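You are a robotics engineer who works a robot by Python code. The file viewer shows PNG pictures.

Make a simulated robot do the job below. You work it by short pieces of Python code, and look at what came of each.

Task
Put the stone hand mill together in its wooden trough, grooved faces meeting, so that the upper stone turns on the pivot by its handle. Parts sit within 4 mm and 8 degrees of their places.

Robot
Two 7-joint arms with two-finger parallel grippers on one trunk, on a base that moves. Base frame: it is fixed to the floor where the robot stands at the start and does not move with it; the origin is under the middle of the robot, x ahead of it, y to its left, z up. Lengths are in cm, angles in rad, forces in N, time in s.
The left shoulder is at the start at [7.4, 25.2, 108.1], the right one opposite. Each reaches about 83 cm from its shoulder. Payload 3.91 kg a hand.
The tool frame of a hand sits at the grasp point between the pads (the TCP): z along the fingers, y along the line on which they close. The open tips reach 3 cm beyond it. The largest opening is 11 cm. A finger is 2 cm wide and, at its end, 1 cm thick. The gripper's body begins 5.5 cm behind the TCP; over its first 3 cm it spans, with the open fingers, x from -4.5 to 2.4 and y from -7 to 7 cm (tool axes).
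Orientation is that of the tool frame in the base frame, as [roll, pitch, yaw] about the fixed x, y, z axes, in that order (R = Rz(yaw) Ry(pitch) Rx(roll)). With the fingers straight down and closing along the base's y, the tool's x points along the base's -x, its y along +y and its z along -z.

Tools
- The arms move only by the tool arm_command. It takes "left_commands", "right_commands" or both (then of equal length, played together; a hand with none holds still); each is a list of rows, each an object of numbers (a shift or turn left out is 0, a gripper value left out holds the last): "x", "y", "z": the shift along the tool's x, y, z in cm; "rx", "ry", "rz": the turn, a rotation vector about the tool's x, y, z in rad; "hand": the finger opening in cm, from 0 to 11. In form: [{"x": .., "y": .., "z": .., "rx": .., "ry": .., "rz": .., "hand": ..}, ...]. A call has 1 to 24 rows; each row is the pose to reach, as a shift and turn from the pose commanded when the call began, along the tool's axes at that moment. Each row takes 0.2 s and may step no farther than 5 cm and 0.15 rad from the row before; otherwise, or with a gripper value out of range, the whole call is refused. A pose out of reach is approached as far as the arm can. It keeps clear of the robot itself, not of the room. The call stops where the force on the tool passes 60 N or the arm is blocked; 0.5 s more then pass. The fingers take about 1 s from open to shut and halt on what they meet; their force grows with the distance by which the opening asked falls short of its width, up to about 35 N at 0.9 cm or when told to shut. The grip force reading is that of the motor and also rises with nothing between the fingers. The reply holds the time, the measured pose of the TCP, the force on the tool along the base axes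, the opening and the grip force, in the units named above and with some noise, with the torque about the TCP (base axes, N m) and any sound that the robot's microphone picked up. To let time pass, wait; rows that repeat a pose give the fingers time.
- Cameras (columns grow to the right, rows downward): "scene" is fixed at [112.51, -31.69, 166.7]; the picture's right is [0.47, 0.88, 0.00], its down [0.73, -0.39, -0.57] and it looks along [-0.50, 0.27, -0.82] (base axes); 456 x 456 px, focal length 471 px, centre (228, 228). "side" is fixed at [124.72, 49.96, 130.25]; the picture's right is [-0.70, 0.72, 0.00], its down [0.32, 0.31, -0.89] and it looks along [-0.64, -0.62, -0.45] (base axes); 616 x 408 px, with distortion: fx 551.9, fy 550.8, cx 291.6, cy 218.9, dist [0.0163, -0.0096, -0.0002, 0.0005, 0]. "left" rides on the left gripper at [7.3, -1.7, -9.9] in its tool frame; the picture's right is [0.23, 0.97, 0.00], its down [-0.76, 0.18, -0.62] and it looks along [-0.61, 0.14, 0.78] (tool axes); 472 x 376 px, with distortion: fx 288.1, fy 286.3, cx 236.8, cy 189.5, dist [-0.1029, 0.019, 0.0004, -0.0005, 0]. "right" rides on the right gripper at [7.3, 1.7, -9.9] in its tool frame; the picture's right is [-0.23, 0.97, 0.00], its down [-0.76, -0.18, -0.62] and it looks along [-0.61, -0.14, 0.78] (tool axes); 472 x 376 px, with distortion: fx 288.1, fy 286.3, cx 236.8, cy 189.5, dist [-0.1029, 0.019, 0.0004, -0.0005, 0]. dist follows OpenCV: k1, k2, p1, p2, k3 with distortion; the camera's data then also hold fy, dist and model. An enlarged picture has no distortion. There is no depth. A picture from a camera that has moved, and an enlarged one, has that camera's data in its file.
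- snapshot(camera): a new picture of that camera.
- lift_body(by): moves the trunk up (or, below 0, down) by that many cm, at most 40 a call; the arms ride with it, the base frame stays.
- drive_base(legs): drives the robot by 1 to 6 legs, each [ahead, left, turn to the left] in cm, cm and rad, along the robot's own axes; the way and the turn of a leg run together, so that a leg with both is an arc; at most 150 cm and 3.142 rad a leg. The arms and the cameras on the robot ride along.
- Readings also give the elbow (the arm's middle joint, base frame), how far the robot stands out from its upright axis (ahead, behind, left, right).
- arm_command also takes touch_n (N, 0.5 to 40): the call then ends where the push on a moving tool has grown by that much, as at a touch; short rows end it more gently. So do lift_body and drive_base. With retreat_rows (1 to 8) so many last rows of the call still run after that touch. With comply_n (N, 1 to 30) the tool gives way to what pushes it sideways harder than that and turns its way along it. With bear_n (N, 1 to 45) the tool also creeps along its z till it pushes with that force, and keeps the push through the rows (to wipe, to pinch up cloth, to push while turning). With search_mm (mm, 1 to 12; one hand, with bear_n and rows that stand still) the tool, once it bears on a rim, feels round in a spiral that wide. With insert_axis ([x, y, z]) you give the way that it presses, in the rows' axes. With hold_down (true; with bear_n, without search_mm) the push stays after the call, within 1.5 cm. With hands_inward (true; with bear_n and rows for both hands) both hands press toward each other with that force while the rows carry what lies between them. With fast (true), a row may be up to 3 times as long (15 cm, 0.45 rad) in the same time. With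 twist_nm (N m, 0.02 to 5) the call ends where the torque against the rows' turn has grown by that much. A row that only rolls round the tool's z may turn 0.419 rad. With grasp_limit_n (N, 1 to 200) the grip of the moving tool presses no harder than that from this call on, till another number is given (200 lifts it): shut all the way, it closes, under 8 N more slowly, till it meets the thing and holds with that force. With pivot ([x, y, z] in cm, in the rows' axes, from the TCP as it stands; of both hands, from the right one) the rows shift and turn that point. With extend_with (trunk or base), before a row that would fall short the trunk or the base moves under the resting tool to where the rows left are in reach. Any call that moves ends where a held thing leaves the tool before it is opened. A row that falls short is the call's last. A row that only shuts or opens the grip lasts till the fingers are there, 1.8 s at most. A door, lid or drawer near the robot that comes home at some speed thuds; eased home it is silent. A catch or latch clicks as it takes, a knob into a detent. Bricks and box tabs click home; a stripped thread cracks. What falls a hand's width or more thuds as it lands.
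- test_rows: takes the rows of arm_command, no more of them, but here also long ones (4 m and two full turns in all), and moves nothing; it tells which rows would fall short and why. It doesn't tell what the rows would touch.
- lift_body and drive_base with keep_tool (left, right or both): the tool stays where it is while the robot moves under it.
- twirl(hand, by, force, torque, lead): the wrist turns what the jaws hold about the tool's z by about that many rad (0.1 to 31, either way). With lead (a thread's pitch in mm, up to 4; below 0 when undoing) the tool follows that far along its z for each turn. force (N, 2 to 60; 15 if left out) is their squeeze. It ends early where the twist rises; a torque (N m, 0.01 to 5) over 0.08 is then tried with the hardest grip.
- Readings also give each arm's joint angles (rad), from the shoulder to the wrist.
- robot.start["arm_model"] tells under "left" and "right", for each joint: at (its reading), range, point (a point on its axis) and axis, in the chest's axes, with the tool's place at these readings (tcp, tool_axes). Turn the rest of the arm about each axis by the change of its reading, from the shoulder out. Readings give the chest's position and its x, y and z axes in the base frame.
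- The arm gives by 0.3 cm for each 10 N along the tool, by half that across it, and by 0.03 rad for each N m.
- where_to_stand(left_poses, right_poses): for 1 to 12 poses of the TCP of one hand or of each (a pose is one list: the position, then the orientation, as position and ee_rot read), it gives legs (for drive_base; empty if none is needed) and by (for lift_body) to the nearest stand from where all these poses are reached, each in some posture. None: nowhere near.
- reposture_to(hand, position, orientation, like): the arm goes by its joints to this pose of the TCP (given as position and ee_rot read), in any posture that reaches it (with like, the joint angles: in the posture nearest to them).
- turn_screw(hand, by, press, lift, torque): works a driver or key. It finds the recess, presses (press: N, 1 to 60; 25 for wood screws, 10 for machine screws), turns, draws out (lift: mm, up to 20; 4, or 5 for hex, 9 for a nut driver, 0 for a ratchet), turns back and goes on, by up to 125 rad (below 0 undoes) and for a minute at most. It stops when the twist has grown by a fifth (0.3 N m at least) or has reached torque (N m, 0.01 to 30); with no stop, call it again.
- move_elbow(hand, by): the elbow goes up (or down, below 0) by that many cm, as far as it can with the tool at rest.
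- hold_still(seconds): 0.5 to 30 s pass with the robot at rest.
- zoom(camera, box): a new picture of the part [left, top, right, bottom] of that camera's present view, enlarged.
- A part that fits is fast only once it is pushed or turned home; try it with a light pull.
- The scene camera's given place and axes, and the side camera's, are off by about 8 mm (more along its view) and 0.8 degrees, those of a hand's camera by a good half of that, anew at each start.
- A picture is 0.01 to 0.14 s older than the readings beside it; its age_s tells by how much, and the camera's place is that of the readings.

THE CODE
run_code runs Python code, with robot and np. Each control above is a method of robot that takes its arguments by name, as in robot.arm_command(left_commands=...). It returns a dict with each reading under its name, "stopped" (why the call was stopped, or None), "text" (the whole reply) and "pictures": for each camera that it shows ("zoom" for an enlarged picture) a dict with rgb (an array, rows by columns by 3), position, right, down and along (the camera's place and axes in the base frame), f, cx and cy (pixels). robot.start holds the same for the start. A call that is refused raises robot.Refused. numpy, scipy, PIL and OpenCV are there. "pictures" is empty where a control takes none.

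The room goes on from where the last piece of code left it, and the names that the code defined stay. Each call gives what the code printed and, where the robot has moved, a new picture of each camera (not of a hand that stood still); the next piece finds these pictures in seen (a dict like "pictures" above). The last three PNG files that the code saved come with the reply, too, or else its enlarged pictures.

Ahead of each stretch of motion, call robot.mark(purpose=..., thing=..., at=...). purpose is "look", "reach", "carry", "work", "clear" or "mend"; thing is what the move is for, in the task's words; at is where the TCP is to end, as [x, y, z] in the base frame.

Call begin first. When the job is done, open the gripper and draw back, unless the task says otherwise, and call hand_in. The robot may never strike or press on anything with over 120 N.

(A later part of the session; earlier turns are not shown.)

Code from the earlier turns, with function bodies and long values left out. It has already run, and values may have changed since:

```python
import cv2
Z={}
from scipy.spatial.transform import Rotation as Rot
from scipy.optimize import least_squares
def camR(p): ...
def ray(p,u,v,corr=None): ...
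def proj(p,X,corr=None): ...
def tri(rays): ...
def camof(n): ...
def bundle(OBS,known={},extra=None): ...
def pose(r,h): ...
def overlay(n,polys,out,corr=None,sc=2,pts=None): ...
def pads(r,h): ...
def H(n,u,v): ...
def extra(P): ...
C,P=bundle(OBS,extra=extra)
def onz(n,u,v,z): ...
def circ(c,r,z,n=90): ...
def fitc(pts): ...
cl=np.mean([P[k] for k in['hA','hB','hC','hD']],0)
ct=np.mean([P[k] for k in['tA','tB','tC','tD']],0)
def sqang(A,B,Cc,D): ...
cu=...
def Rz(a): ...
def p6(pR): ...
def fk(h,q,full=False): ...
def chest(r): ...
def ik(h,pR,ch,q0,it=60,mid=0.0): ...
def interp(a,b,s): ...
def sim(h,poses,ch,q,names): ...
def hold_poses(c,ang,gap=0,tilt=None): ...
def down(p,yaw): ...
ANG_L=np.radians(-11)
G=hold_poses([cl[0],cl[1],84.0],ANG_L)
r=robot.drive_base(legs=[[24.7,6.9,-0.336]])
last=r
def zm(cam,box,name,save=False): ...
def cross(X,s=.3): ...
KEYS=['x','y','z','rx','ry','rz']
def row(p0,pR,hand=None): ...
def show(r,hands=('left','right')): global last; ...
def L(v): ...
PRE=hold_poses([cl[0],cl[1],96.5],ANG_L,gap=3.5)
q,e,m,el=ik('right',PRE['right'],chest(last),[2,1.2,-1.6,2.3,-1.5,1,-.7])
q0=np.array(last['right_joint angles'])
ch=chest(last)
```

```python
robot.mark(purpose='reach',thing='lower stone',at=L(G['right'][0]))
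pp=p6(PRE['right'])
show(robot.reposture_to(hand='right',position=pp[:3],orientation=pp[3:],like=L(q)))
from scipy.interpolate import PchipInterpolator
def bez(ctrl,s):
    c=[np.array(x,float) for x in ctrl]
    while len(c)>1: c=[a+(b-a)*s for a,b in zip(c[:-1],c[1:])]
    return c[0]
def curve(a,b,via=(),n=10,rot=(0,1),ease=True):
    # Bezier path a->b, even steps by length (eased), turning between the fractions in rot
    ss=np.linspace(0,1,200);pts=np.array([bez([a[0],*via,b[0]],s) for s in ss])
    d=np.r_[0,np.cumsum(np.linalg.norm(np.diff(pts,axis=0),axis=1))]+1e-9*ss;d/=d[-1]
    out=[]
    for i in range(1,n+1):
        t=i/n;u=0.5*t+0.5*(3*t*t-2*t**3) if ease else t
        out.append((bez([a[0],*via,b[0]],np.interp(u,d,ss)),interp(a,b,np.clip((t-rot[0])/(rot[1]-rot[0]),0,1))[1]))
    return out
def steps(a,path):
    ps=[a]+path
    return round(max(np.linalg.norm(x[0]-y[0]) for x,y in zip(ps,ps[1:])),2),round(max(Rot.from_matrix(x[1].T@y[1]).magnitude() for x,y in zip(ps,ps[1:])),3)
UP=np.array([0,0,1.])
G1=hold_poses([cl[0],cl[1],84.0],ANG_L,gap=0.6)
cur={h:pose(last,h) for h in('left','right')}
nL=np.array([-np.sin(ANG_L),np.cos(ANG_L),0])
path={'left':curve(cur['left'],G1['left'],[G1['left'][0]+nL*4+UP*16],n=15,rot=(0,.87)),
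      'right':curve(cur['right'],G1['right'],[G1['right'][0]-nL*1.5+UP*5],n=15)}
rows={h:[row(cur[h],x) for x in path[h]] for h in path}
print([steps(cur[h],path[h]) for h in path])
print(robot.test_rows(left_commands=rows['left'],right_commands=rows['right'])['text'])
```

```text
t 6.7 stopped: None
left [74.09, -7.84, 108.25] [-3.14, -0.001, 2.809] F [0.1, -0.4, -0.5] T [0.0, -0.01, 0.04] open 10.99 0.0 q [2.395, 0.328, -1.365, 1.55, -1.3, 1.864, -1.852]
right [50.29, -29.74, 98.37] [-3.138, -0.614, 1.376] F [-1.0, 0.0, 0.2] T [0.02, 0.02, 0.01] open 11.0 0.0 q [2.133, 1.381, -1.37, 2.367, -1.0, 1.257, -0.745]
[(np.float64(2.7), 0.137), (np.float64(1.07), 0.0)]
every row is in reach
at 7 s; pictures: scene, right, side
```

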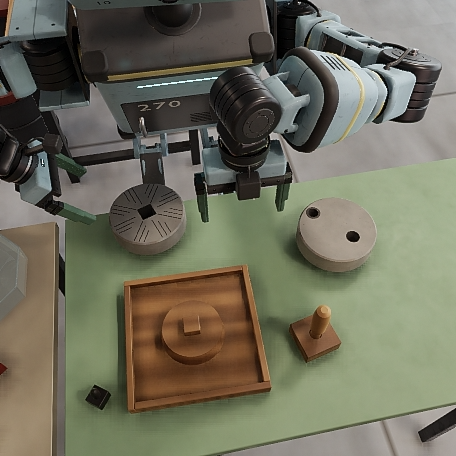

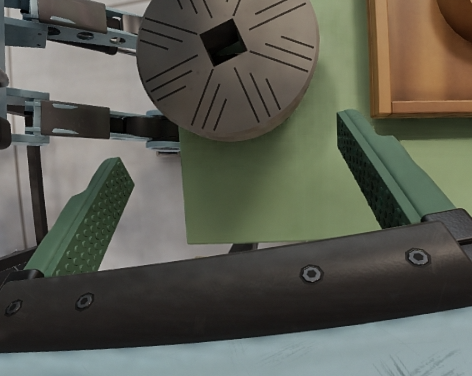

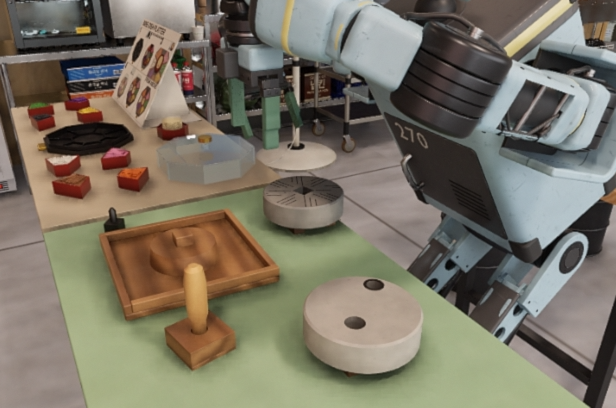

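```python
zm('right',[160,0,290,104],'r_low2',True)
def clear(path,c,ztop):
    m=99
    for p,R in path:
        for s in(-1,1):
            X=p+R@np.array([1,s*5.55,3])
            if X[2]<ztop+1: m=min(m,np.linalg.norm(X[:2]-c[:2])-8)
    return m
path['left']=curve(cur['left'],G1['left'],[G1['left'][0]+nL*7+UP*18,G1['left'][0]+nL*3+UP*9],n=15,rot=(0,.85))
rows['left']=[row(cur['left'],x) for x in path['left']]
cs=[clear(path[h],cl,86.5) for h in path];print(cs,steps(cur['left'],path['left']))
t=robot.test_rows(left_commands=rows['left'],right_commands=rows['right'])['text'];print(t)
if min(cs)>0.3 and t.startswith('every'):
    show(robot.arm_command(left_commands=rows['left'],right_commands=rows['right']))
    print([G1[h][0] for h in G1])
```

```text
[np.float64(0.3597884103173996), np.float64(0.3597884103174014)] (np.float64(2.83), 0.14)
every row is in reach
t 10.2 stopped: None
left [54.13, -9.56, 85.72] [-3.138, -0.605, -1.76] F [0.5, 0.0, 0.6] T [0.02, -0.01, 0.02] open 10.99 0.1 q [1.979, 0.485, -1.716, 2.412, -2.143, 1.005, 0.62]
right [50.73, -26.9, 85.87] [3.137, -0.606, 1.385] F [-0.3, -0.3, 1.0] T [-0.03, 0.0, 0.0] open 11.0 0.1 q [1.847, 1.302, -1.538, 2.403, -1.393, 0.99, -0.738]
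  | left joints allow a turn about the tool's z of: [4.712, -3.142]
  | right joints allow a turn about the tool's z of: [3.665, -2.269]
[array([54.1  , -9.638, 85.831]), array([ 50.745, -26.898,  85.831])]
at 10 s; pictures: scene, right, left, side, r_low2.png
```

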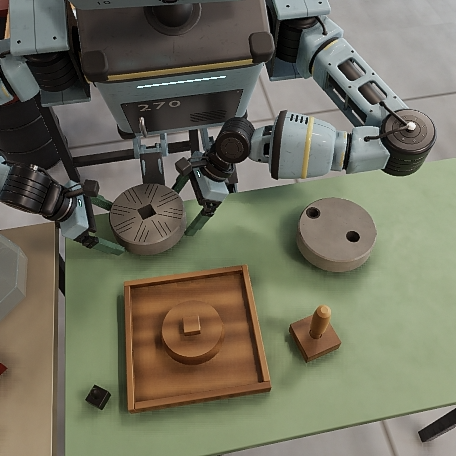

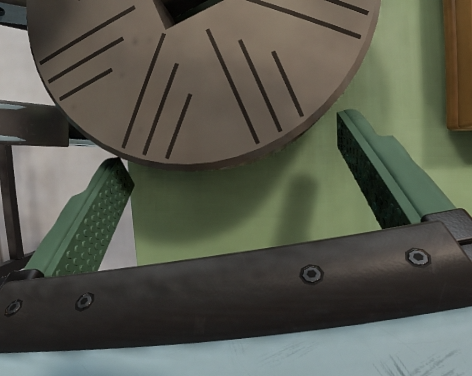

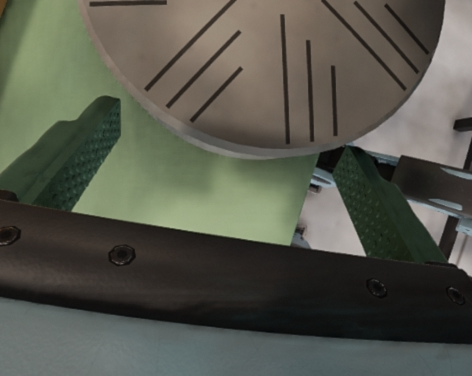

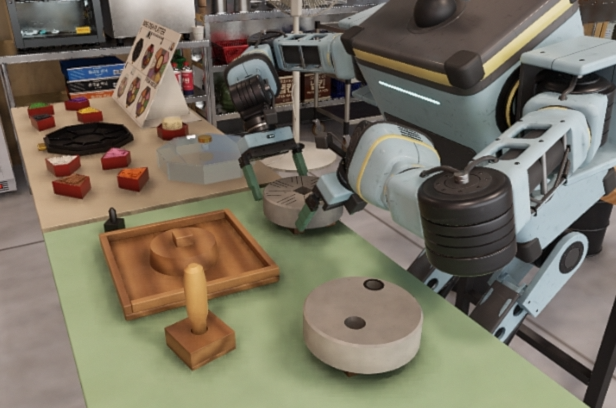

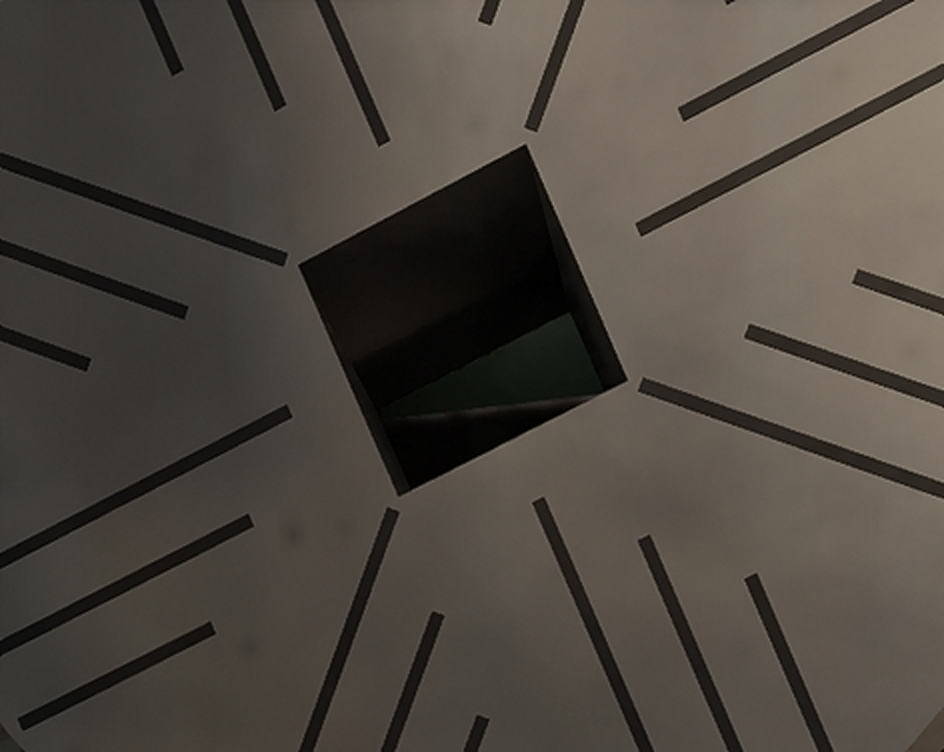

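```python
HS=('left','right')
RC={h:G1[h][1] for h in HS}   # commanded orientations
def two(deltas,bear=38,**kw):
    # deltas: list of (shift[3], rotvec[3]) of the stone's middle in base axes
    global RC
    cur={h:pose(last,h) for h in HS}
    mid=(cur['left'][0]+cur['right'][0])/2
    rows={h:[dict(zip(KEYS,L(np.r_[RC[h].T@np.array(d,float),RC[h].T@np.array(w,float)]))) for d,w in deltas] for h in HS}
    args=dict(left_commands=rows['left'],right_commands=rows['right'],pivot=L(RC['right'].T@(mid-cur['right'][0])))
    if bear: args.update(bear_n=bear,hands_inward=True)
    r=robot.arm_command(**args,**kw)
    if r['stopped'] is None: RC={h:Rot.from_rotvec(deltas[-1][1]).as_matrix()@RC[h] for h in HS}
    show(r);state(r);return r
def state(r):
    a,b=np.array(r['left_position']),np.array(r['right_position']);d=a-b
    print('mid',(a+b)/2,'sep %.2f dz %.2f ang %.2f'%(np.linalg.norm(d),d[2],np.degrees(np.arctan2(-d[0],d[1]))),'Fsum',np.array(r['left_wrist_force'])+r['right_wrist_force'])
O=np.zeros(3)
state(last)
r=two([(O,O)]*3)
```

```text
mid [ 52.43  -18.23   85.795] sep 17.67 dz -0.15 ang -11.09 Fsum [ 0.2 -0.3  1.6]
t 11.0 stopped: None
left [54.02, -10.11, 85.6] [-3.14, -0.579, -1.756] F [7.0, 31.7, 2.2] T [0.61, -0.12, -0.1] open 10.99 0.2 q [1.984, 0.449, -1.709, 2.389, -2.117, 1.035, 0.627]
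right [50.85, -26.39, 85.87] [3.141, -0.58, 1.383] F [-10.6, -30.4, 1.2] T [-0.64, 0.06, 0.24] open 11.0 0.5 q [1.852, 1.274, -1.532, 2.412, -1.426, 1.011, -0.684]
  | left_mean force: [2.86, 13.33, 1.06]
  | right_mean force: [-4.16, -12.58, 1.28]
  | left joints allow a turn about the tool's z of: [4.712, -3.142]
  | right joints allow a turn about the tool's z of: [3.665, -2.269]
mid [ 52.435 -18.25   85.735] sep 16.59 dz -0.27 ang -11.02 Fsum [-3.6  1.3  3.4]
at 11 s; pictures: scene, right, left, side
```

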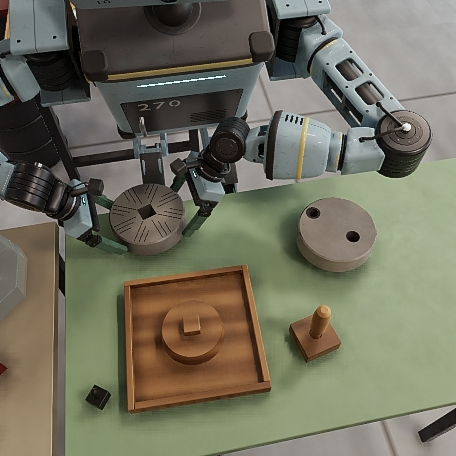

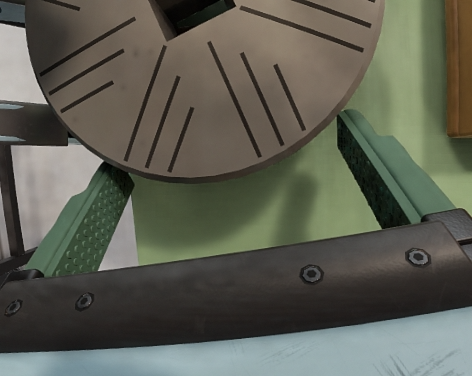

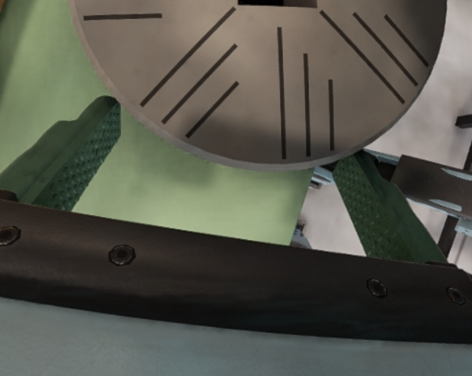

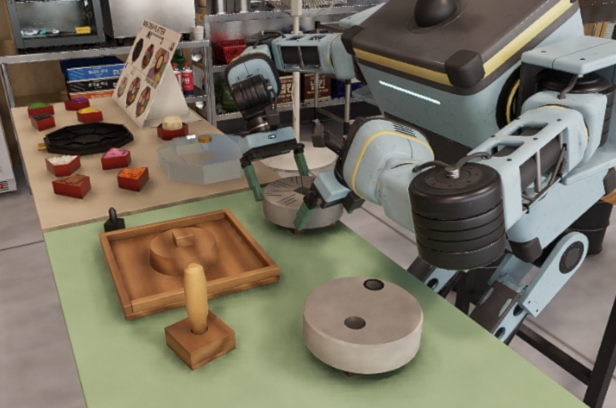

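```python
robot.mark(purpose='carry',thing='lower stone',at=L(hold_poses([ct[0],ct[1],86.5],np.radians(-32.7))['right'][0]))
before=dict(seen)
r=two([(UP*z,O) for z in(0.2,0.7,1.4,2.3,3.2)],bear=40)
```

```text
t 12.7 stopped: None
left [54.06, -10.39, 88.27] [3.138, -0.546, -1.75] F [9.8, 39.6, -12.9] T [1.15, -0.13, 0.09] open 11.0 0.6 q [2.044, 0.429, -1.648, 2.393, -1.998, 1.086, 0.625]
right [51.05, -26.34, 88.85] [-3.141, -0.557, 1.383] F [-9.4, -40.3, -8.2] T [-1.0, 0.13, 0.3] open 11.01 0.8 q [1.911, 1.265, -1.473, 2.433, -1.367, 1.089, -0.63]
  | left joints allow a turn about the tool's z of: [4.887, -2.967]
  | right joints allow a turn about the tool's z of: [3.665, -2.269]
mid [ 52.555 -18.365  88.56 ] sep 16.24 dz -0.58 ang -10.69 Fsum [  0.4  -0.7 -21.1]
at 13 s; pictures: scene, right, left, side
```

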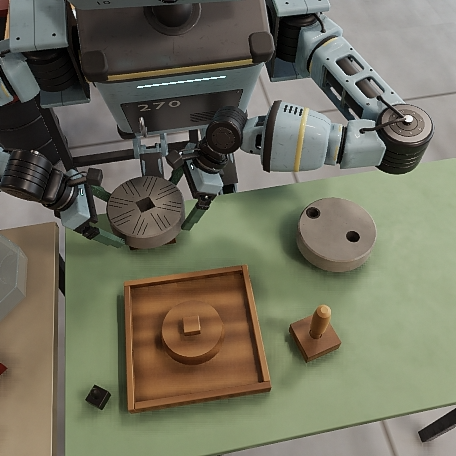

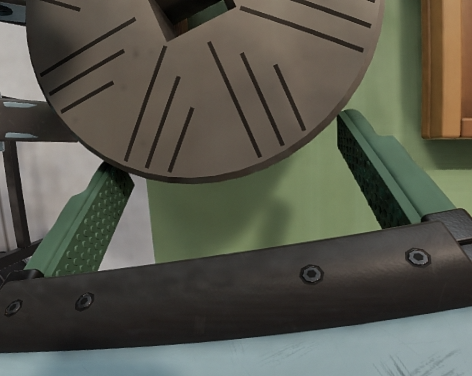

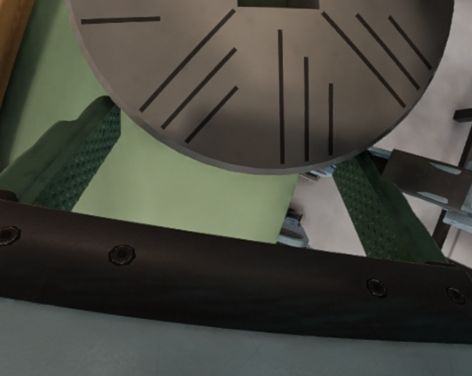

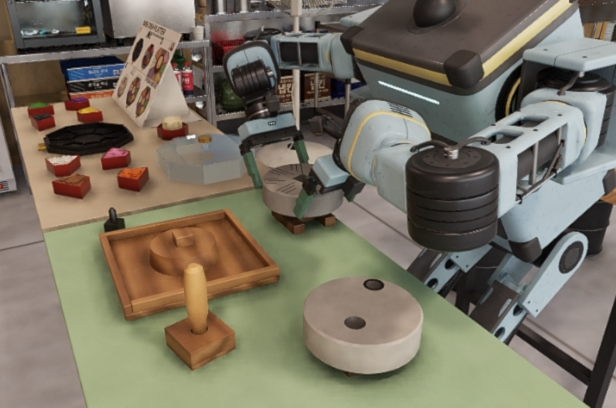

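```python
from scipy import ndimage as ndi
from scipy.optimize import minimize
def gray(p): return cv2.cvtColor(np.ascontiguousarray(p['rgb']),cv2.COLOR_RGB2GRAY).astype(np.float32)
def rectify(n,c,z,half=8.5,res=0.025,R=np.eye(3)):
    g=np.arange(-half,half,res);X,Y=np.meshgrid(g,g,indexing='ij')
    W=np.c_[X.ravel(),Y.ravel(),0*X.ravel()]@R.T+np.array([c[0],c[1],z])
    uv=proj(Z[n],W,C[camof(n)]).astype(np.float32)-0.25
    return cv2.remap(np.ascontiguousarray(Z[n]['rgb']),uv[:,0].reshape(X.shape),uv[:,1].reshape(X.shape),cv2.INTER_CUBIC),X,Y
im,X,Y=rectify('s_low',cl,cl[2]);g=im.mean(2);bg=ndi.median_filter(g[::4,::4],9);bg=cv2.resize(bg,g.shape[::-1])
rr=np.hypot(X,Y);mask=(g<.72*bg)&(rr>2.3)&(rr<7.6)
lab,nl=ndi.label(mask);SEG=[]
for i in range(1,nl+1):
    p=np.c_[X[lab==i],Y[lab==i]]
    if len(p)<250: continue
    m=p.mean(0);d=np.linalg.svd(p-m,full_matrices=False)[2][0];t=(p-m)@d
    SEG.append((m+d*(t.min()+.2),m+d*(t.max()-.2)))
print(len(SEG))
GP=np.vstack([np.linspace(a,b,int(np.linalg.norm(b-a)/.15)) for a,b in SEG]);GP=np.c_[GP,0*GP[:,0]]
def box_at(cam,X,half):
    p=robot.start['pictures'][cam];u,v=proj(p,np.array(X,float),C[cam])[0];k=1 if cam=='scene' else 2/3
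    return [u-half,v-half*k,u+half,v+half*k]
def track(c0,yaw0,tag,cams=('scene','side')):
    names=[]
    for cam in cams:
        n={'scene':'s','side':'d'}[cam]+'_'+tag;zm(cam,box_at(cam,c0,56 if cam=='scene' else 66),n);names.append(n)
    resp={}
    for n in names:
        g=gray(Z[n]);cl_=cv2.morphologyEx(g,cv2.MORPH_CLOSE,np.ones((11,11)));resp[n]=np.clip((cl_-g)/(cl_+10),0,.5)
    def W(x): return GP@(Rot.from_rotvec([x[3]/8,x[4]/8,0]).as_matrix()@Rz(x[5]/8)).T+x[:3]
    x=np.r_[c0,0,0,np.radians(yaw0-1.59)*8]
    for sg,ns,free in((9,names[:1],[0,1,5]),(4,names[:1],[0,1,5]),(5,names,range(6)),(2.5,names,range(6)),(1.3,names,range(6))):
        B={n:cv2.GaussianBlur(resp[n],(0,0),sg) for n in ns};free=list(free)
        def f(y):
            xx=x.copy();xx[free]=y;w=W(xx);s=0
            for n in ns:
                uv=proj(Z[n],w,C[camof(n)])-.25;s-=ndi.map_coordinates(B[n],[uv[:,1],uv[:,0]],order=1).mean()
            return s*100
        x[free]=minimize(f,x[free],method='BFGS',options={'eps':2e-3}).x
    for n in names:
        Rm=Rot.from_rotvec([x[3]/8,x[4]/8,0]).as_matrix()@Rz(x[5]/8)
        overlay(n,[np.c_[np.array(s),[0,0]]@Rm.T+x[:3] for s in SEG],'o_'+n+'.png',C[camof(n)],sc=1.5)
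    print('top centre',x[:3],'tilt deg',np.degrees(x[3:5]/8),'yaw',np.degrees(x[5]/8)+1.59,'score',f(x),'bottom centre',x[:3]-Rm[:,2]*4.5)
    return x[:3],Rm
sc_,sR=track(cl+np.array([.1,0,2.7]),1.9,'t1')
```

```text
24
top centre [ 52.568 -18.206  89.188] tilt deg [-1.726  0.424] yaw 1.9088330899177737 score -60.78129 bottom centre [ 52.535 -18.341  84.69 ]
at 13 s; pictures: o_s_t1.png, o_d_t1.png
```

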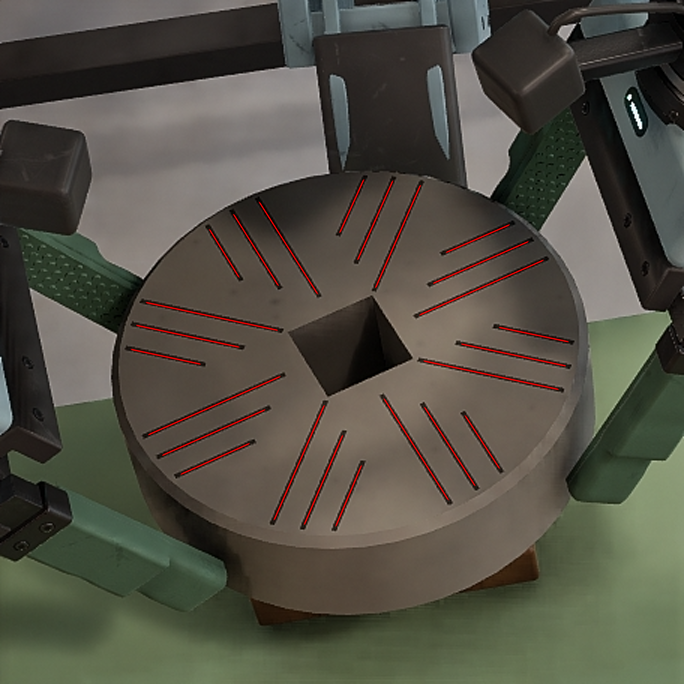

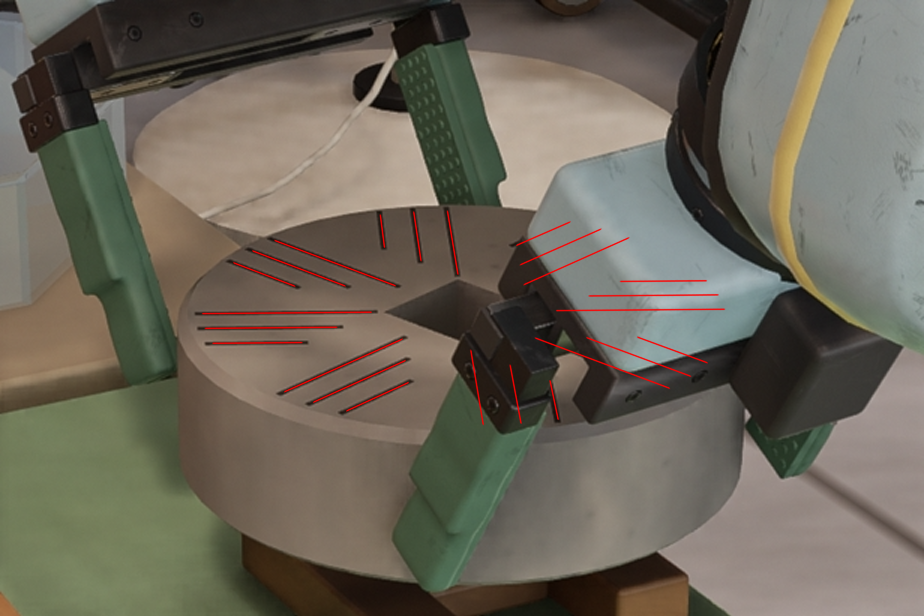

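```python
ct=np.array([79.31,-21.13,86.22]);YT=-20.14
def midp(): return (np.array(last['left_position'])+last['right_position'])/2
def delta_to(c,Rm,ct_,Rt):
    dR=Rt@Rm.T;m=midp()
    return ct_-(m+dR@(c-m)),Rot.from_matrix(dR).as_rotvec()
def test_two(deltas):
    m=midp();rows={}
    for h in HS:
        p=pose(last,h);rows[h]=[row(p,(m+d+Rot.from_rotvec(w).apply(p[0]-m),Rot.from_rotvec(w).as_matrix()@p[1])) for d,w in deltas]
    return robot.test_rows(left_commands=rows['left'],right_commands=rows['right'])['text']
# trough's own angle from its rim, as a check of the tenon's
a,b,c_,d_=[onz('s_tr',u,v,83.4) for u,v in[(35,81),(346,37),(409,347),(46,406)]]
print(a,b,c_,d_,sqang(a,b,c_,d_))
d,w=delta_to(sc_,sR,np.array([ct[0],ct[1],91.7]),Rz(np.radians(YT-1.59)));print(d,w)
cv=curve((O,np.eye(3)),(d,Rot.from_rotvec(w).as_matrix()),[d*.1+UP*5,d*.95+UP*3],n=16)
dl=[(p,Rot.from_matrix(R).as_rotvec()) for p,R in cv];print(np.array([p for p,_ in dl]))
print(test_two(dl+[(d-UP*3,w)]))
```

```text
[ 63.73  -28.588  83.4  ] [72.146 -5.402 83.4  ] [ 95.279 -13.832  83.4  ] [ 86.87  -36.998  83.4  ] -19.974193643332967
[26.695 -2.892  2.508] [ 0.028 -0.013 -0.385]
[[ 0.624 -0.068  0.829]
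 [ 1.682 -0.182  1.63 ]
 [ 3.093 -0.335  2.328]
 [ 4.775 -0.517  2.915]
 [ 6.661 -0.722  3.394]
 [ 8.696 -0.942  3.773]
 [10.829 -1.173  4.056]
 [13.014 -1.41   4.25 ]
 [15.205 -1.647  4.357]
 [17.356 -1.88   4.38 ]
 [19.425 -2.105  4.321]
 [21.366 -2.315  4.178]
 [23.131 -2.506  3.95 ]
 [24.672 -2.673  3.624]
 [25.918 -2.808  3.173]
 [26.695 -2.892  2.508]]
every row is in reach
at 13 s; pictures: scene, side
```

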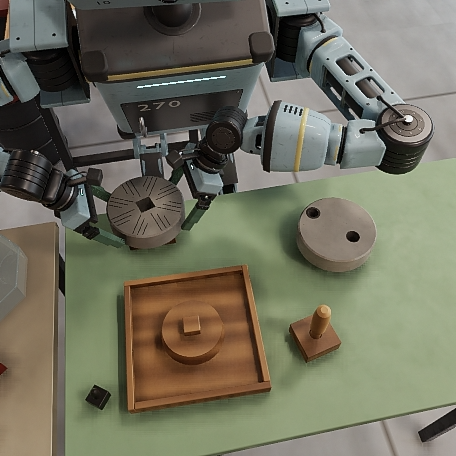

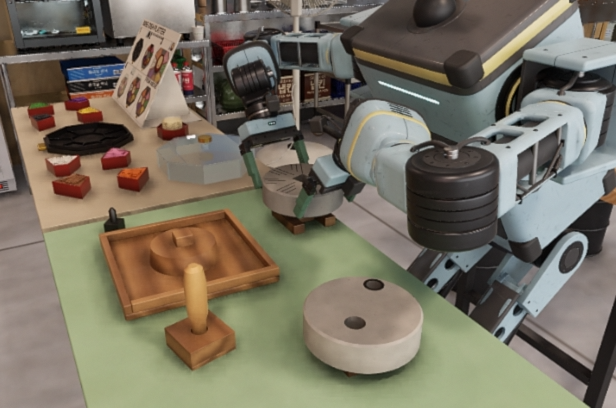

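```python
m0=midp();print('expect mid',m0+d)
r=two(dl,bear=40)
print(last['left_elbow'],last['right_elbow'],last['chest position'])
sc_,sR=track(midp()+np.array([0,0,.63]),YT,'t2')
```

```text
expect mid [ 79.25  -21.257  91.068]
t 16.4 stopped: None
left [83.44, -14.07, 90.93] [-3.14, -0.529, -2.143] F [20.2, 31.5, -8.9] T [0.85, -0.54, -0.4] open 11.0 0.5 q [2.021, 0.333, -1.424, 1.185, -1.255, 1.347, -1.004]
right [74.52, -27.76, 90.4] [3.139, -0.581, 0.998] F [-20.8, -31.1, -12.2] T [-0.89, 0.54, 0.45] open 11.01 0.7 q [1.955, 0.763, -1.403, 1.723, -1.447, 1.107, -0.428]
  | left joints allow a turn about the tool's z of: [1.92, -4.538]
  | right joints allow a turn about the tool's z of: [3.491, -2.443]
mid [ 78.98  -20.915  90.665] sep 16.35 dz 0.53 ang -33.09 Fsum [ -0.6   0.4 -21.1]
[73.97, 21.13, 105.42] [41.57, -51.73, 104.37] [31.06, 0.72, 109.14]
top centre [ 79.408 -21.193  92.34 ] tilt deg [ 1.981 -1.398] yaw -20.367588508678907 score -50.99924 bottom centre [ 79.518 -21.037  87.844]
at 16 s; pictures: scene, right, left, side, o_s_t2.png, o_d_t2.png
```

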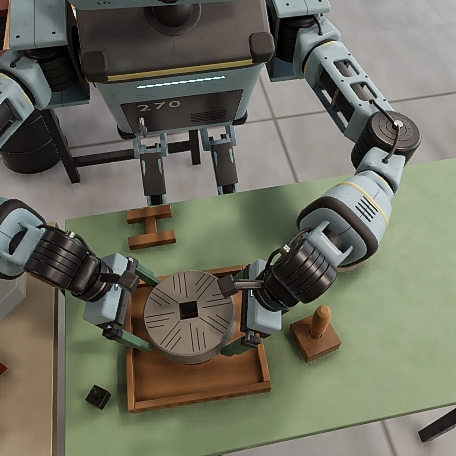

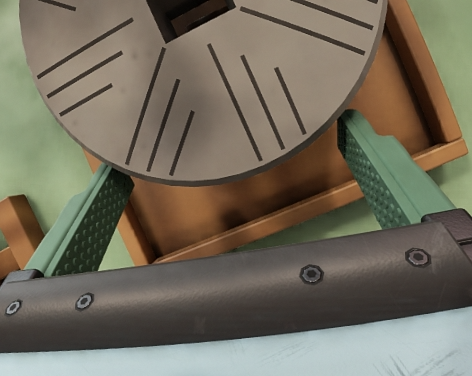

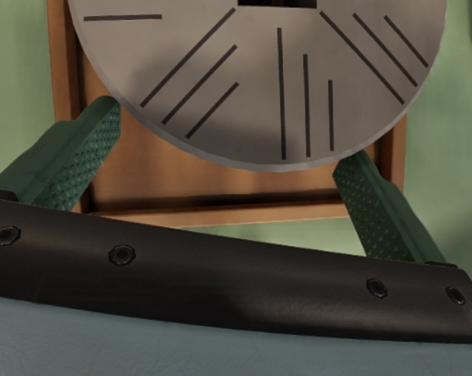

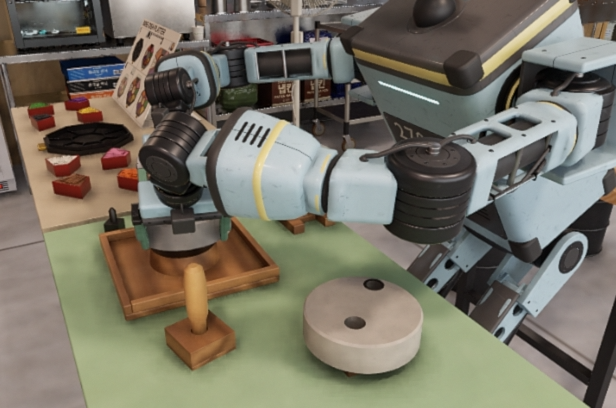

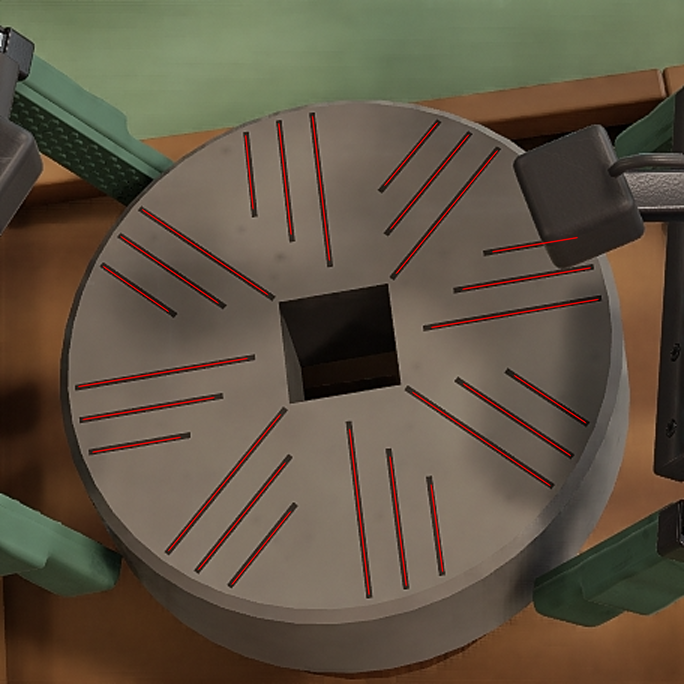

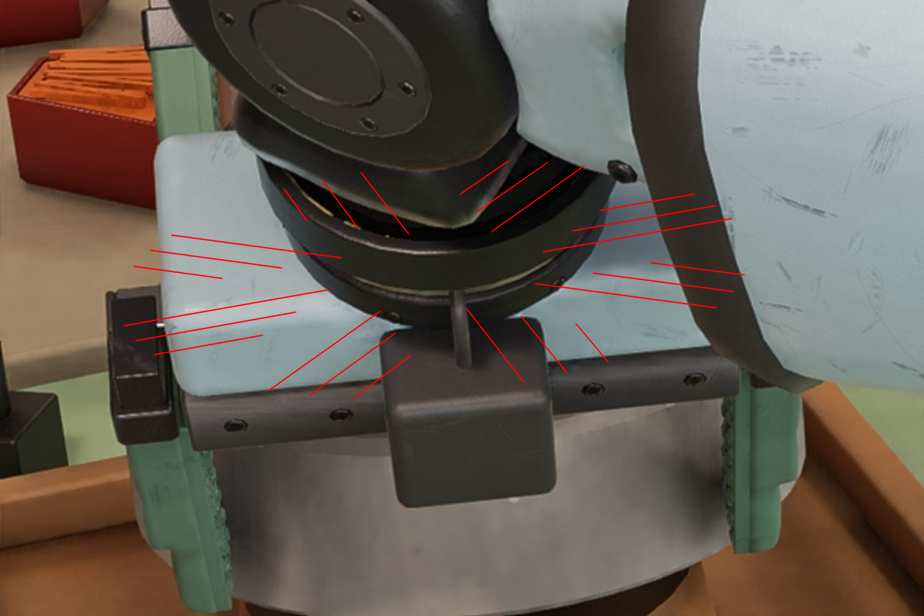

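```python
def feats(n,c,Rm):
    im,X,Y=rectify(n,c,c[2],half=8.2,res=0.03,R=Rm);g=im.mean(2).astype(np.float32)
    bg=cv2.morphologyEx(cv2.GaussianBlur(g,(0,0),1),cv2.MORPH_CLOSE,np.ones((15,15)))
    rr=np.hypot(X,Y);mask=(g<.72*bg)&(rr>2.0)&(rr<7.75)&(bg>15)
    lab,nl=ndi.label(mask);out=[]
    for i,sl in enumerate(ndi.find_objects(lab)):
        k=lab[sl]==i+1;p=np.c_[X[sl][k],Y[sl][k]]
        if len(p)<150: continue
        m=p.mean(0);u,s,vt=np.linalg.svd(p-m,full_matrices=False);t=(p-m)@vt[0]
        if s[1]/np.sqrt(len(p))>.07: continue
        out.append((m+vt[0]*t.min(),m+vt[0]*t.max()))
    return out
MS=feats('s_low',cl,np.eye(3));print(len(MS))
def match(n,c,Rm):
    ob=[]
    for a,b in feats(n,c,Rm):
        for A_,B_ in MS:
            for aa,bb in((a,b),(b,a)):
                if np.linalg.norm(aa-A_)<.4 and np.linalg.norm(bb-B_)<.4 and abs(np.linalg.norm(aa-bb)-np.linalg.norm(A_-B_))<.2:
                    for m_,o_ in((A_,aa),(B_,bb)): ob.append((np.r_[m_,0],proj(Z[n],c+Rm@np.r_[o_,0],C[camof(n)])[0]))
    return np.array([o[0] for o in ob]),np.array([o[1] for o in ob])
def pnp(names,c,Rm):
    for it in range(2):
        ob={n:match(n,c,Rm) for n in names};ob={n:o for n,o in ob.items() if len(o[0])}
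        def f(x):
            R=Rot.from_rotvec(x[3:]).as_matrix()@Rm
            return np.concatenate([((proj(Z[n],o[0]@R.T+x[:3],C[camof(n)])-o[1])*np.linalg.norm(Z[n]['position']-c)/Z[n]['f']/(.02 if n[0] in'sd' else .08)).ravel() for n,o in ob.items()])
        s=least_squares(f,np.r_[c,0,0,0],loss='soft_l1');c=s.x[:3];Rm=Rot.from_rotvec(s.x[3:]).as_matrix()@Rm
    print({n:len(o[0]) for n,o in ob.items()},'rms %.2f'%s.fun.std(),'top',c,'tilt',np.degrees([-Rm[1,2],Rm[0,2]]),'yaw %.2f'%(np.degrees(np.arctan2(Rm[1,0],Rm[0,0]))+1.59),'bottom',c-4.5*Rm[:,2])
    return c,Rm
c2,R2=pnp(['s_t2'],sc_,sR)
for h in HS:
    Z[h[0]+'_b']=before[h];Z[h[0]+'_n']=seen[h]
    pnp([h[0]+'_b'],cl,np.eye(3));pnp([h[0]+'_n'],c2,R2)
print(cl)
```

```text
24
{'s_t2': 46} rms 0.42 top [ 78.931 -21.053  91.274] tilt [ 2.283 -1.391] yaw -20.33 bottom [ 79.04  -20.874  86.779]
{'l_b': 10} rms 0.15 top [ 52.851 -18.449  87.048] tilt [0.184 0.331] yaw 2.13 bottom [ 52.825 -18.434  82.548]
Traceback (most recent call last):
  File "code25", line 35, in <module>
    pnp([h[0]+'_b'],cl,np.eye(3));pnp([h[0]+'_n'],c2,R2)
                                  ~~~^^^^^^^^^^^^^^^^^^^
  File "code25", line 29, in pnp
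    s=least_squares(f,np.r_[c,0,0,0],loss='soft_l1');c=s.x[:3];Rm=Rot.from_rotvec(s.x[3:]).as_matrix()@Rm
  File "code25", line 28, in f
    return np.concatenate([((proj(Z[n],o[0]@R.T+x[:3],C[camof(n)])-o[1])*np.linalg.norm(Z[n]['position']-c)/Z[n]['f']/(.02 if n[0] in'sd' else .08)).ravel() for n,o in ob.items()])
           ~~~~~~~~~~~~~~^^^^^^^^^^^^^^^^^^^^^^^^^^^^^^^^^^^^^^^^^^^^^^^^^^^^^^^^^^^^^^^^^^^^^^^^^^^^^^^^^^^^^^^^^^^^^^^^^^^^^^^^^^^^^^^^^^^^^^^^^^^^^^^^^^^^^^^^^^^^^^^^^^^^^^^^^^^
ValueError: need at least one array to concatenate
at 16 s; pictures: none, as the robot has not moved
```

```python
YT=-20.05
def look_low(c,Rm,tag='t'):
    n='s_'+tag;zm('scene',box_at('scene',c,56),n);return pnp([n],c,Rm)
RT_=Rz(np.radians(YT-1.59))
d,w=delta_to(c2,R2,np.array([ct[0],ct[1],91.05]),RT_);w[:2]*=.75;print(d,w)
r=two([(d*s,w*s) for s in(.4,.8,1)],bear=40)
c2,R2=look_low(np.array([ct[0],ct[1],91.05]),RT_)
```

```text
[ 0.363 -0.101 -0.23 ] [-0.03   0.018  0.005]
t 17.6 stopped: None
left [83.93, -14.11, 90.49] [3.137, -0.562, -2.135] F [20.6, 33.7, -10.9] T [0.79, -0.64, -0.51] open 11.0 0.6 q [2.004, 0.33, -1.41, 1.157, -1.241, 1.342, -1.031]
right [75.08, -28.02, 90.52] [-3.139, -0.545, 0.997] F [-20.9, -33.3, -11.2] T [-0.89, 0.67, 0.38] open 11.01 0.9 q [1.97, 0.738, -1.412, 1.691, -1.447, 1.143, -0.429]
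  | left joints allow a turn about the tool's z of: [1.92, -4.538]
  | right joints allow a turn about the tool's z of: [3.491, -2.443]
mid [ 79.505 -21.065  90.505] sep 16.49 dz -0.03 ang -32.47 Fsum [ -0.3   0.4 -22.1]
{'s_t': 44} rms 0.49 top [ 79.375 -21.162  91.061] tilt [ 1.239 -0.484] yaw -20.11 bottom [ 79.413 -21.065  86.562]
at 18 s; pictures: scene, right, left, side, 052_zoom.png
```

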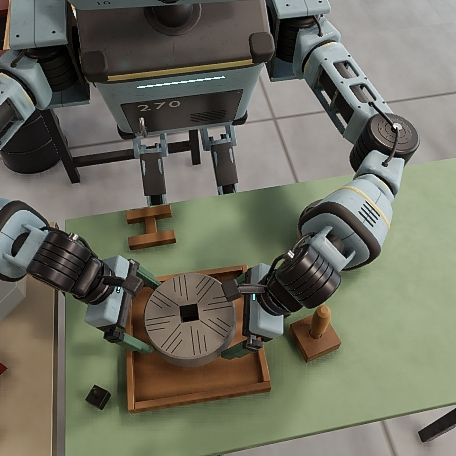

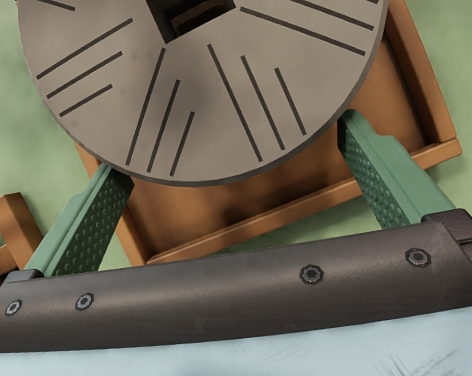

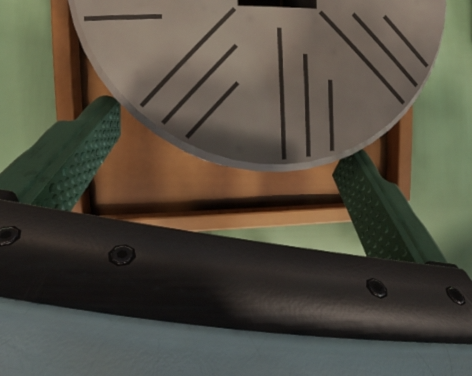

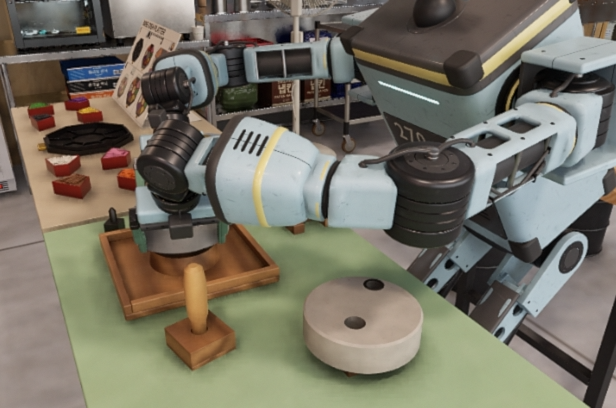

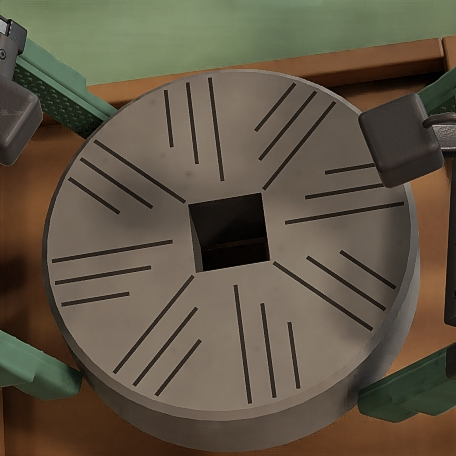

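```python
d0=np.array([-.08,-.02,0]);w=np.array([-.008,.004,0])
dl=[(d0-UP*z,w) for z in(.15,.35,.6,.9,1.2,1.5,1.8,2.05,2.25,2.4)]
try: r=two(dl,bear=40,touch_n=11)
except robot.Refused as e:
    print('refused',e); r=two(dl[:4],bear=40)
c2,R2=look_low(np.array([ct[0],ct[1],midp()[2]+.5]),RT_)
```

```text
t 20.1 stopped: None
left [83.72, -14.21, 88.26] [3.141, -0.569, -2.137] F [21.1, 33.0, -8.0] T [0.81, -0.56, -0.58] open 11.0 0.1 q [1.963, 0.332, -1.417, 1.157, -1.257, 1.304, -1.051]
right [74.93, -28.01, 88.61] [3.137, -0.542, 1.003] F [-20.9, -35.5, -5.1] T [-0.73, 0.65, 0.59] open 11.01 0.6 q [1.937, 0.738, -1.422, 1.688, -1.477, 1.115, -0.443]
  | left joints allow a turn about the tool's z of: [1.92, -4.538]
  | right joints allow a turn about the tool's z of: [3.491, -2.443]
mid [ 79.325 -21.11   88.435] sep 16.37 dz -0.35 ang -32.50 Fsum [  0.2  -2.5 -13.1]
{'s_t': 44} rms 0.40 top [ 79.28  -21.151  88.927] tilt [-0.173  0.098] yaw -19.94 bottom [ 79.272 -21.164  84.427]
at 20 s; pictures: scene, right, left, side, 055_zoom.png
```

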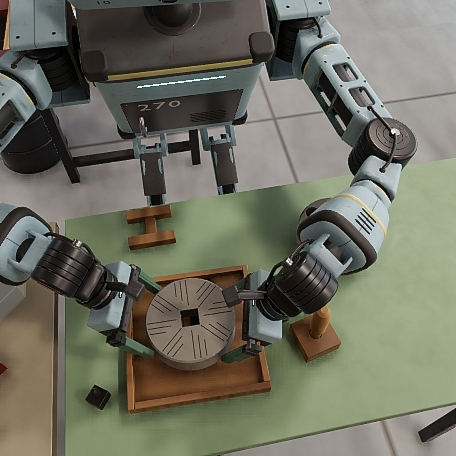

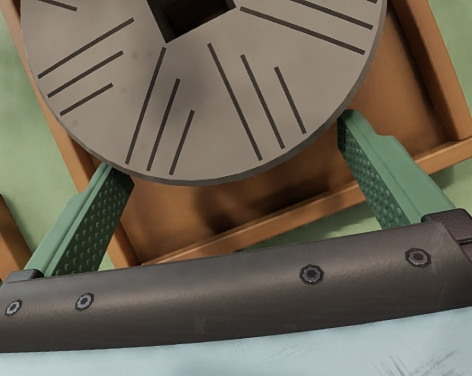

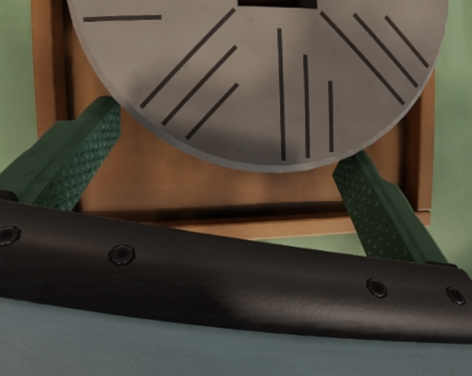

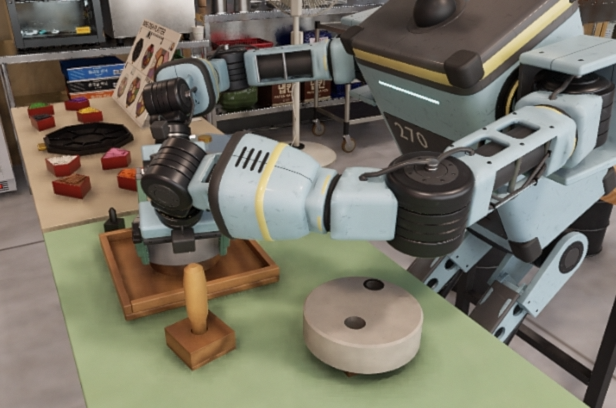

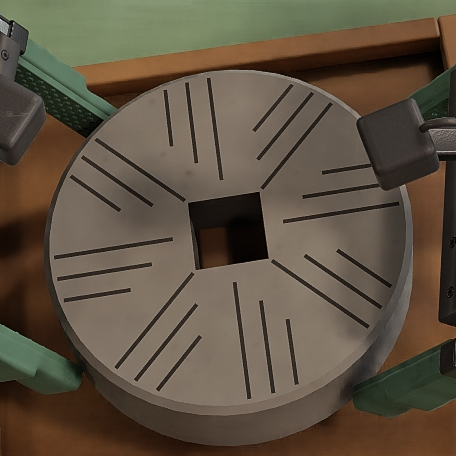

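```python
a=np.radians(-32.5);n_=np.array([-np.sin(a),np.cos(a),0])
robot.mark(purpose='clear',thing='lower stone',at=L(np.array(last['right_position'])-n_*2+UP*5))
rows={h:[dict(zip(KEYS[:3],L(RC[h].T@(s*n_*o+UP*z)))) for o,z in[(.3,-.12),(.8,-.12),(1.5,-.05),(2.2,.8),(2.6,2.8),(2.8,5.5)]] for h,s in(('left',1),('right',-1))}
show(robot.arm_command(left_commands=rows['left'],right_commands=rows['right']));state(last)
c2,R2=look_low(c2,R2)
```

```text
t 21.8 stopped: None
left [83.84, -13.62, 94.28] [-3.141, -0.622, -2.138] F [0.5, -0.1, 0.7] T [-0.01, -0.01, 0.0] open 10.99 0.1 q [2.026, 0.356, -1.356, 1.169, -1.19, 1.374, -1.028]
right [74.04, -28.72, 94.75] [3.136, -0.595, 1.003] F [0.2, 0.4, 0.1] T [0.0, 0.01, 0.02] open 11.0 0.1 q [1.998, 0.791, -1.346, 1.737, -1.393, 1.175, -0.431]
  | left joints allow a turn about the tool's z of: [1.92, -4.538]
  | right joints allow a turn about the tool's z of: [3.491, -2.443]
mid [ 78.94  -21.17   94.515] sep 18.01 dz -0.47 ang -32.98 Fsum [0.7 0.3 0.8]
{'s_t': 48} rms 0.41 top [ 79.202 -21.158  88.939] tilt [-0.186  0.049] yaw -20.05 bottom [ 79.198 -21.173  84.439]
at 22 s; pictures: scene, right, left, side, 058_zoom.png
```

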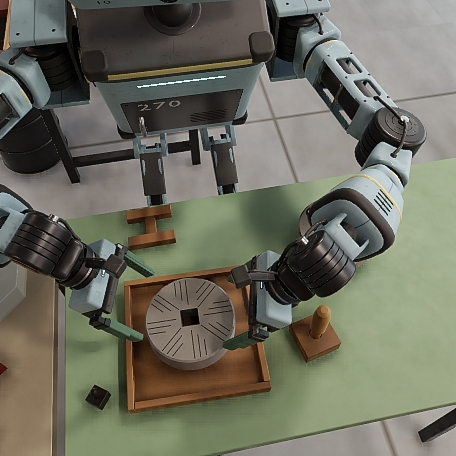

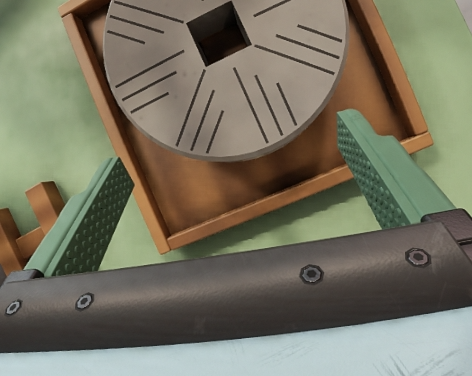

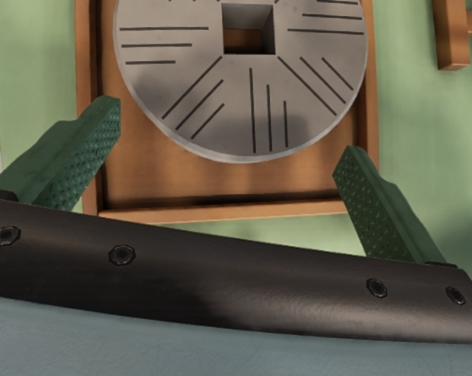

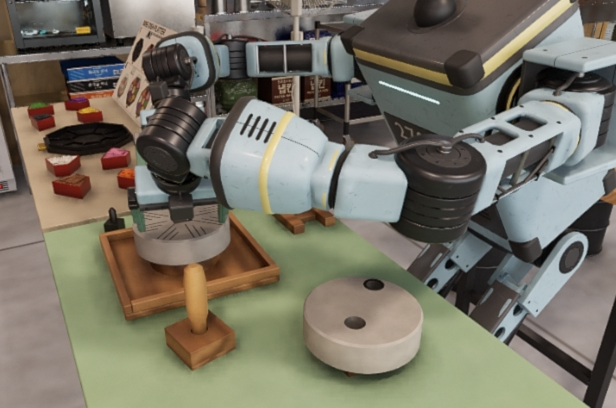

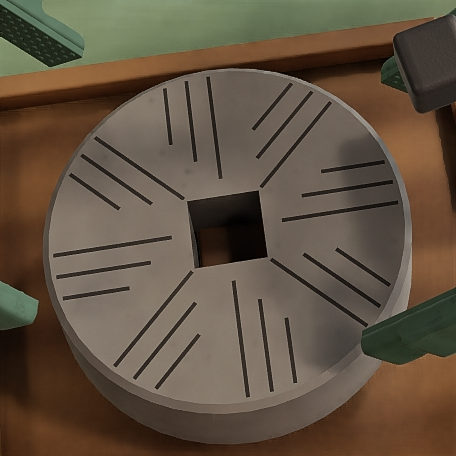

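```python
Z['r_n2']=seen['right'];Z['l_n2']=seen['left'];cL,RL_=c2.copy(),R2.copy()
ANG_U=np.radians(-18)
GU=hold_poses([cu[0],cu[1],84.0],ANG_U,gap=0.7)
piv=np.array([81.64,-40.93]);GP_=down([piv[0],piv[1],86.05],-53.5)
cur={h:pose(last,h) for h in HS};nU=np.array([-np.sin(ANG_U),np.cos(ANG_U),0])
N=15
path={'left':curve(cur['left'],GU['left'],[np.array([77,-8,101.]),GU['left'][0]+nU*4+UP*17,GU['left'][0]+nU*3+UP*8],n=N,rot=(0,.6)),
      'right':curve(cur['right'],GP_,[np.array([78,-38,98.]),GP_[0]+UP*12,GP_[0]+UP*7],n=N,rot=(0,.7))}
rows={'left':[row(cur['left'],x) for x in path['left']],'right':[row(cur['right'],x,hand=max(4,11-1.0*(i+1))) for i,x in enumerate(path['right'])]}
print([steps(cur[h],path[h]) for h in HS],clear(path['left'],cu,86.5))
print(np.array([np.r_[a[0],b[0]] for a,b in zip(path['left'],path['right'])]))
t=robot.test_rows(left_commands=rows['left'],right_commands=rows['right'])['text'];print(t)
if t.startswith('every') and clear(path['left'],cu,86.5)>.3:
    robot.mark(purpose='reach',thing='pivot',at=L(GP_[0]))
    show(robot.arm_command(left_commands=rows['left'],right_commands=rows['right']))
    print(GU['left'][0],GP_[0])
    zm('side',box_at('side',[81.6,-41,85],45),'d_p2',True);zm('right',[160,90,320,218],'r_p2',True)
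```

```text
[(np.float64(4.02), 0.028), (np.float64(1.91), 0.127)] 0.4348324948458284
[[ 82.799 -12.416  95.337  74.39  -29.524  95.029]
 [ 81.803 -10.431  96.421  74.86  -30.557  95.376]
 [ 80.953  -7.786  97.398  75.45  -31.781  95.765]
 [ 80.267  -4.628  98.211  76.16  -33.158  96.162]
 [ 79.732  -1.087  98.828  76.99  -34.65   96.515]
 [ 79.331   2.721  99.217  77.942 -36.215  96.739]
 [ 79.044   6.685  99.344  79.004 -37.794  96.675]
 [ 78.852  10.696  99.157  80.088 -39.229  96.023]
 [ 78.733  14.629  98.58   80.907 -40.19   94.619]
 [ 78.662  18.312  97.481  81.336 -40.642  92.887]
 [ 78.599  21.432  95.648  81.529 -40.83   91.166]
 [ 78.484  23.344  92.965  81.607 -40.901  89.57 ]
 [ 78.292  23.704  90.068  81.633 -40.924  88.157]
 [ 78.075  23.259  87.646  81.639 -40.93   86.97 ]
 [ 77.879  22.675  85.831  81.64  -40.93   86.05 ]]
every row is in reach
t 25.3 stopped: None
left [78.16, 22.76, 85.92] [-3.134, -0.612, -1.893] F [0.0, 0.4, -0.4] T [0.01, -0.02, 0.02] open 10.99 0.0 q [1.754, 1.44, -1.381, 1.895, -1.084, 1.182, -1.262]
right [81.57, -41.01, 85.87] [3.139, 0.005, 2.205] F [0.1, 0.3, -0.7] T [0.0, -0.02, 0.04] open 4.0 0.0 q [2.046, 0.41, -1.534, 0.934, -1.63, 1.536, -2.012]
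  | left joints allow a turn about the tool's z of: [1.745, -4.189]
  | right joints allow a turn about the tool's z of: [4.887, -0.873]
[77.879 22.675 85.831] [ 81.64 -40.93  86.05]
at 25 s; pictures: scene, right, left, side, d_p2.png, r_p2.png
```

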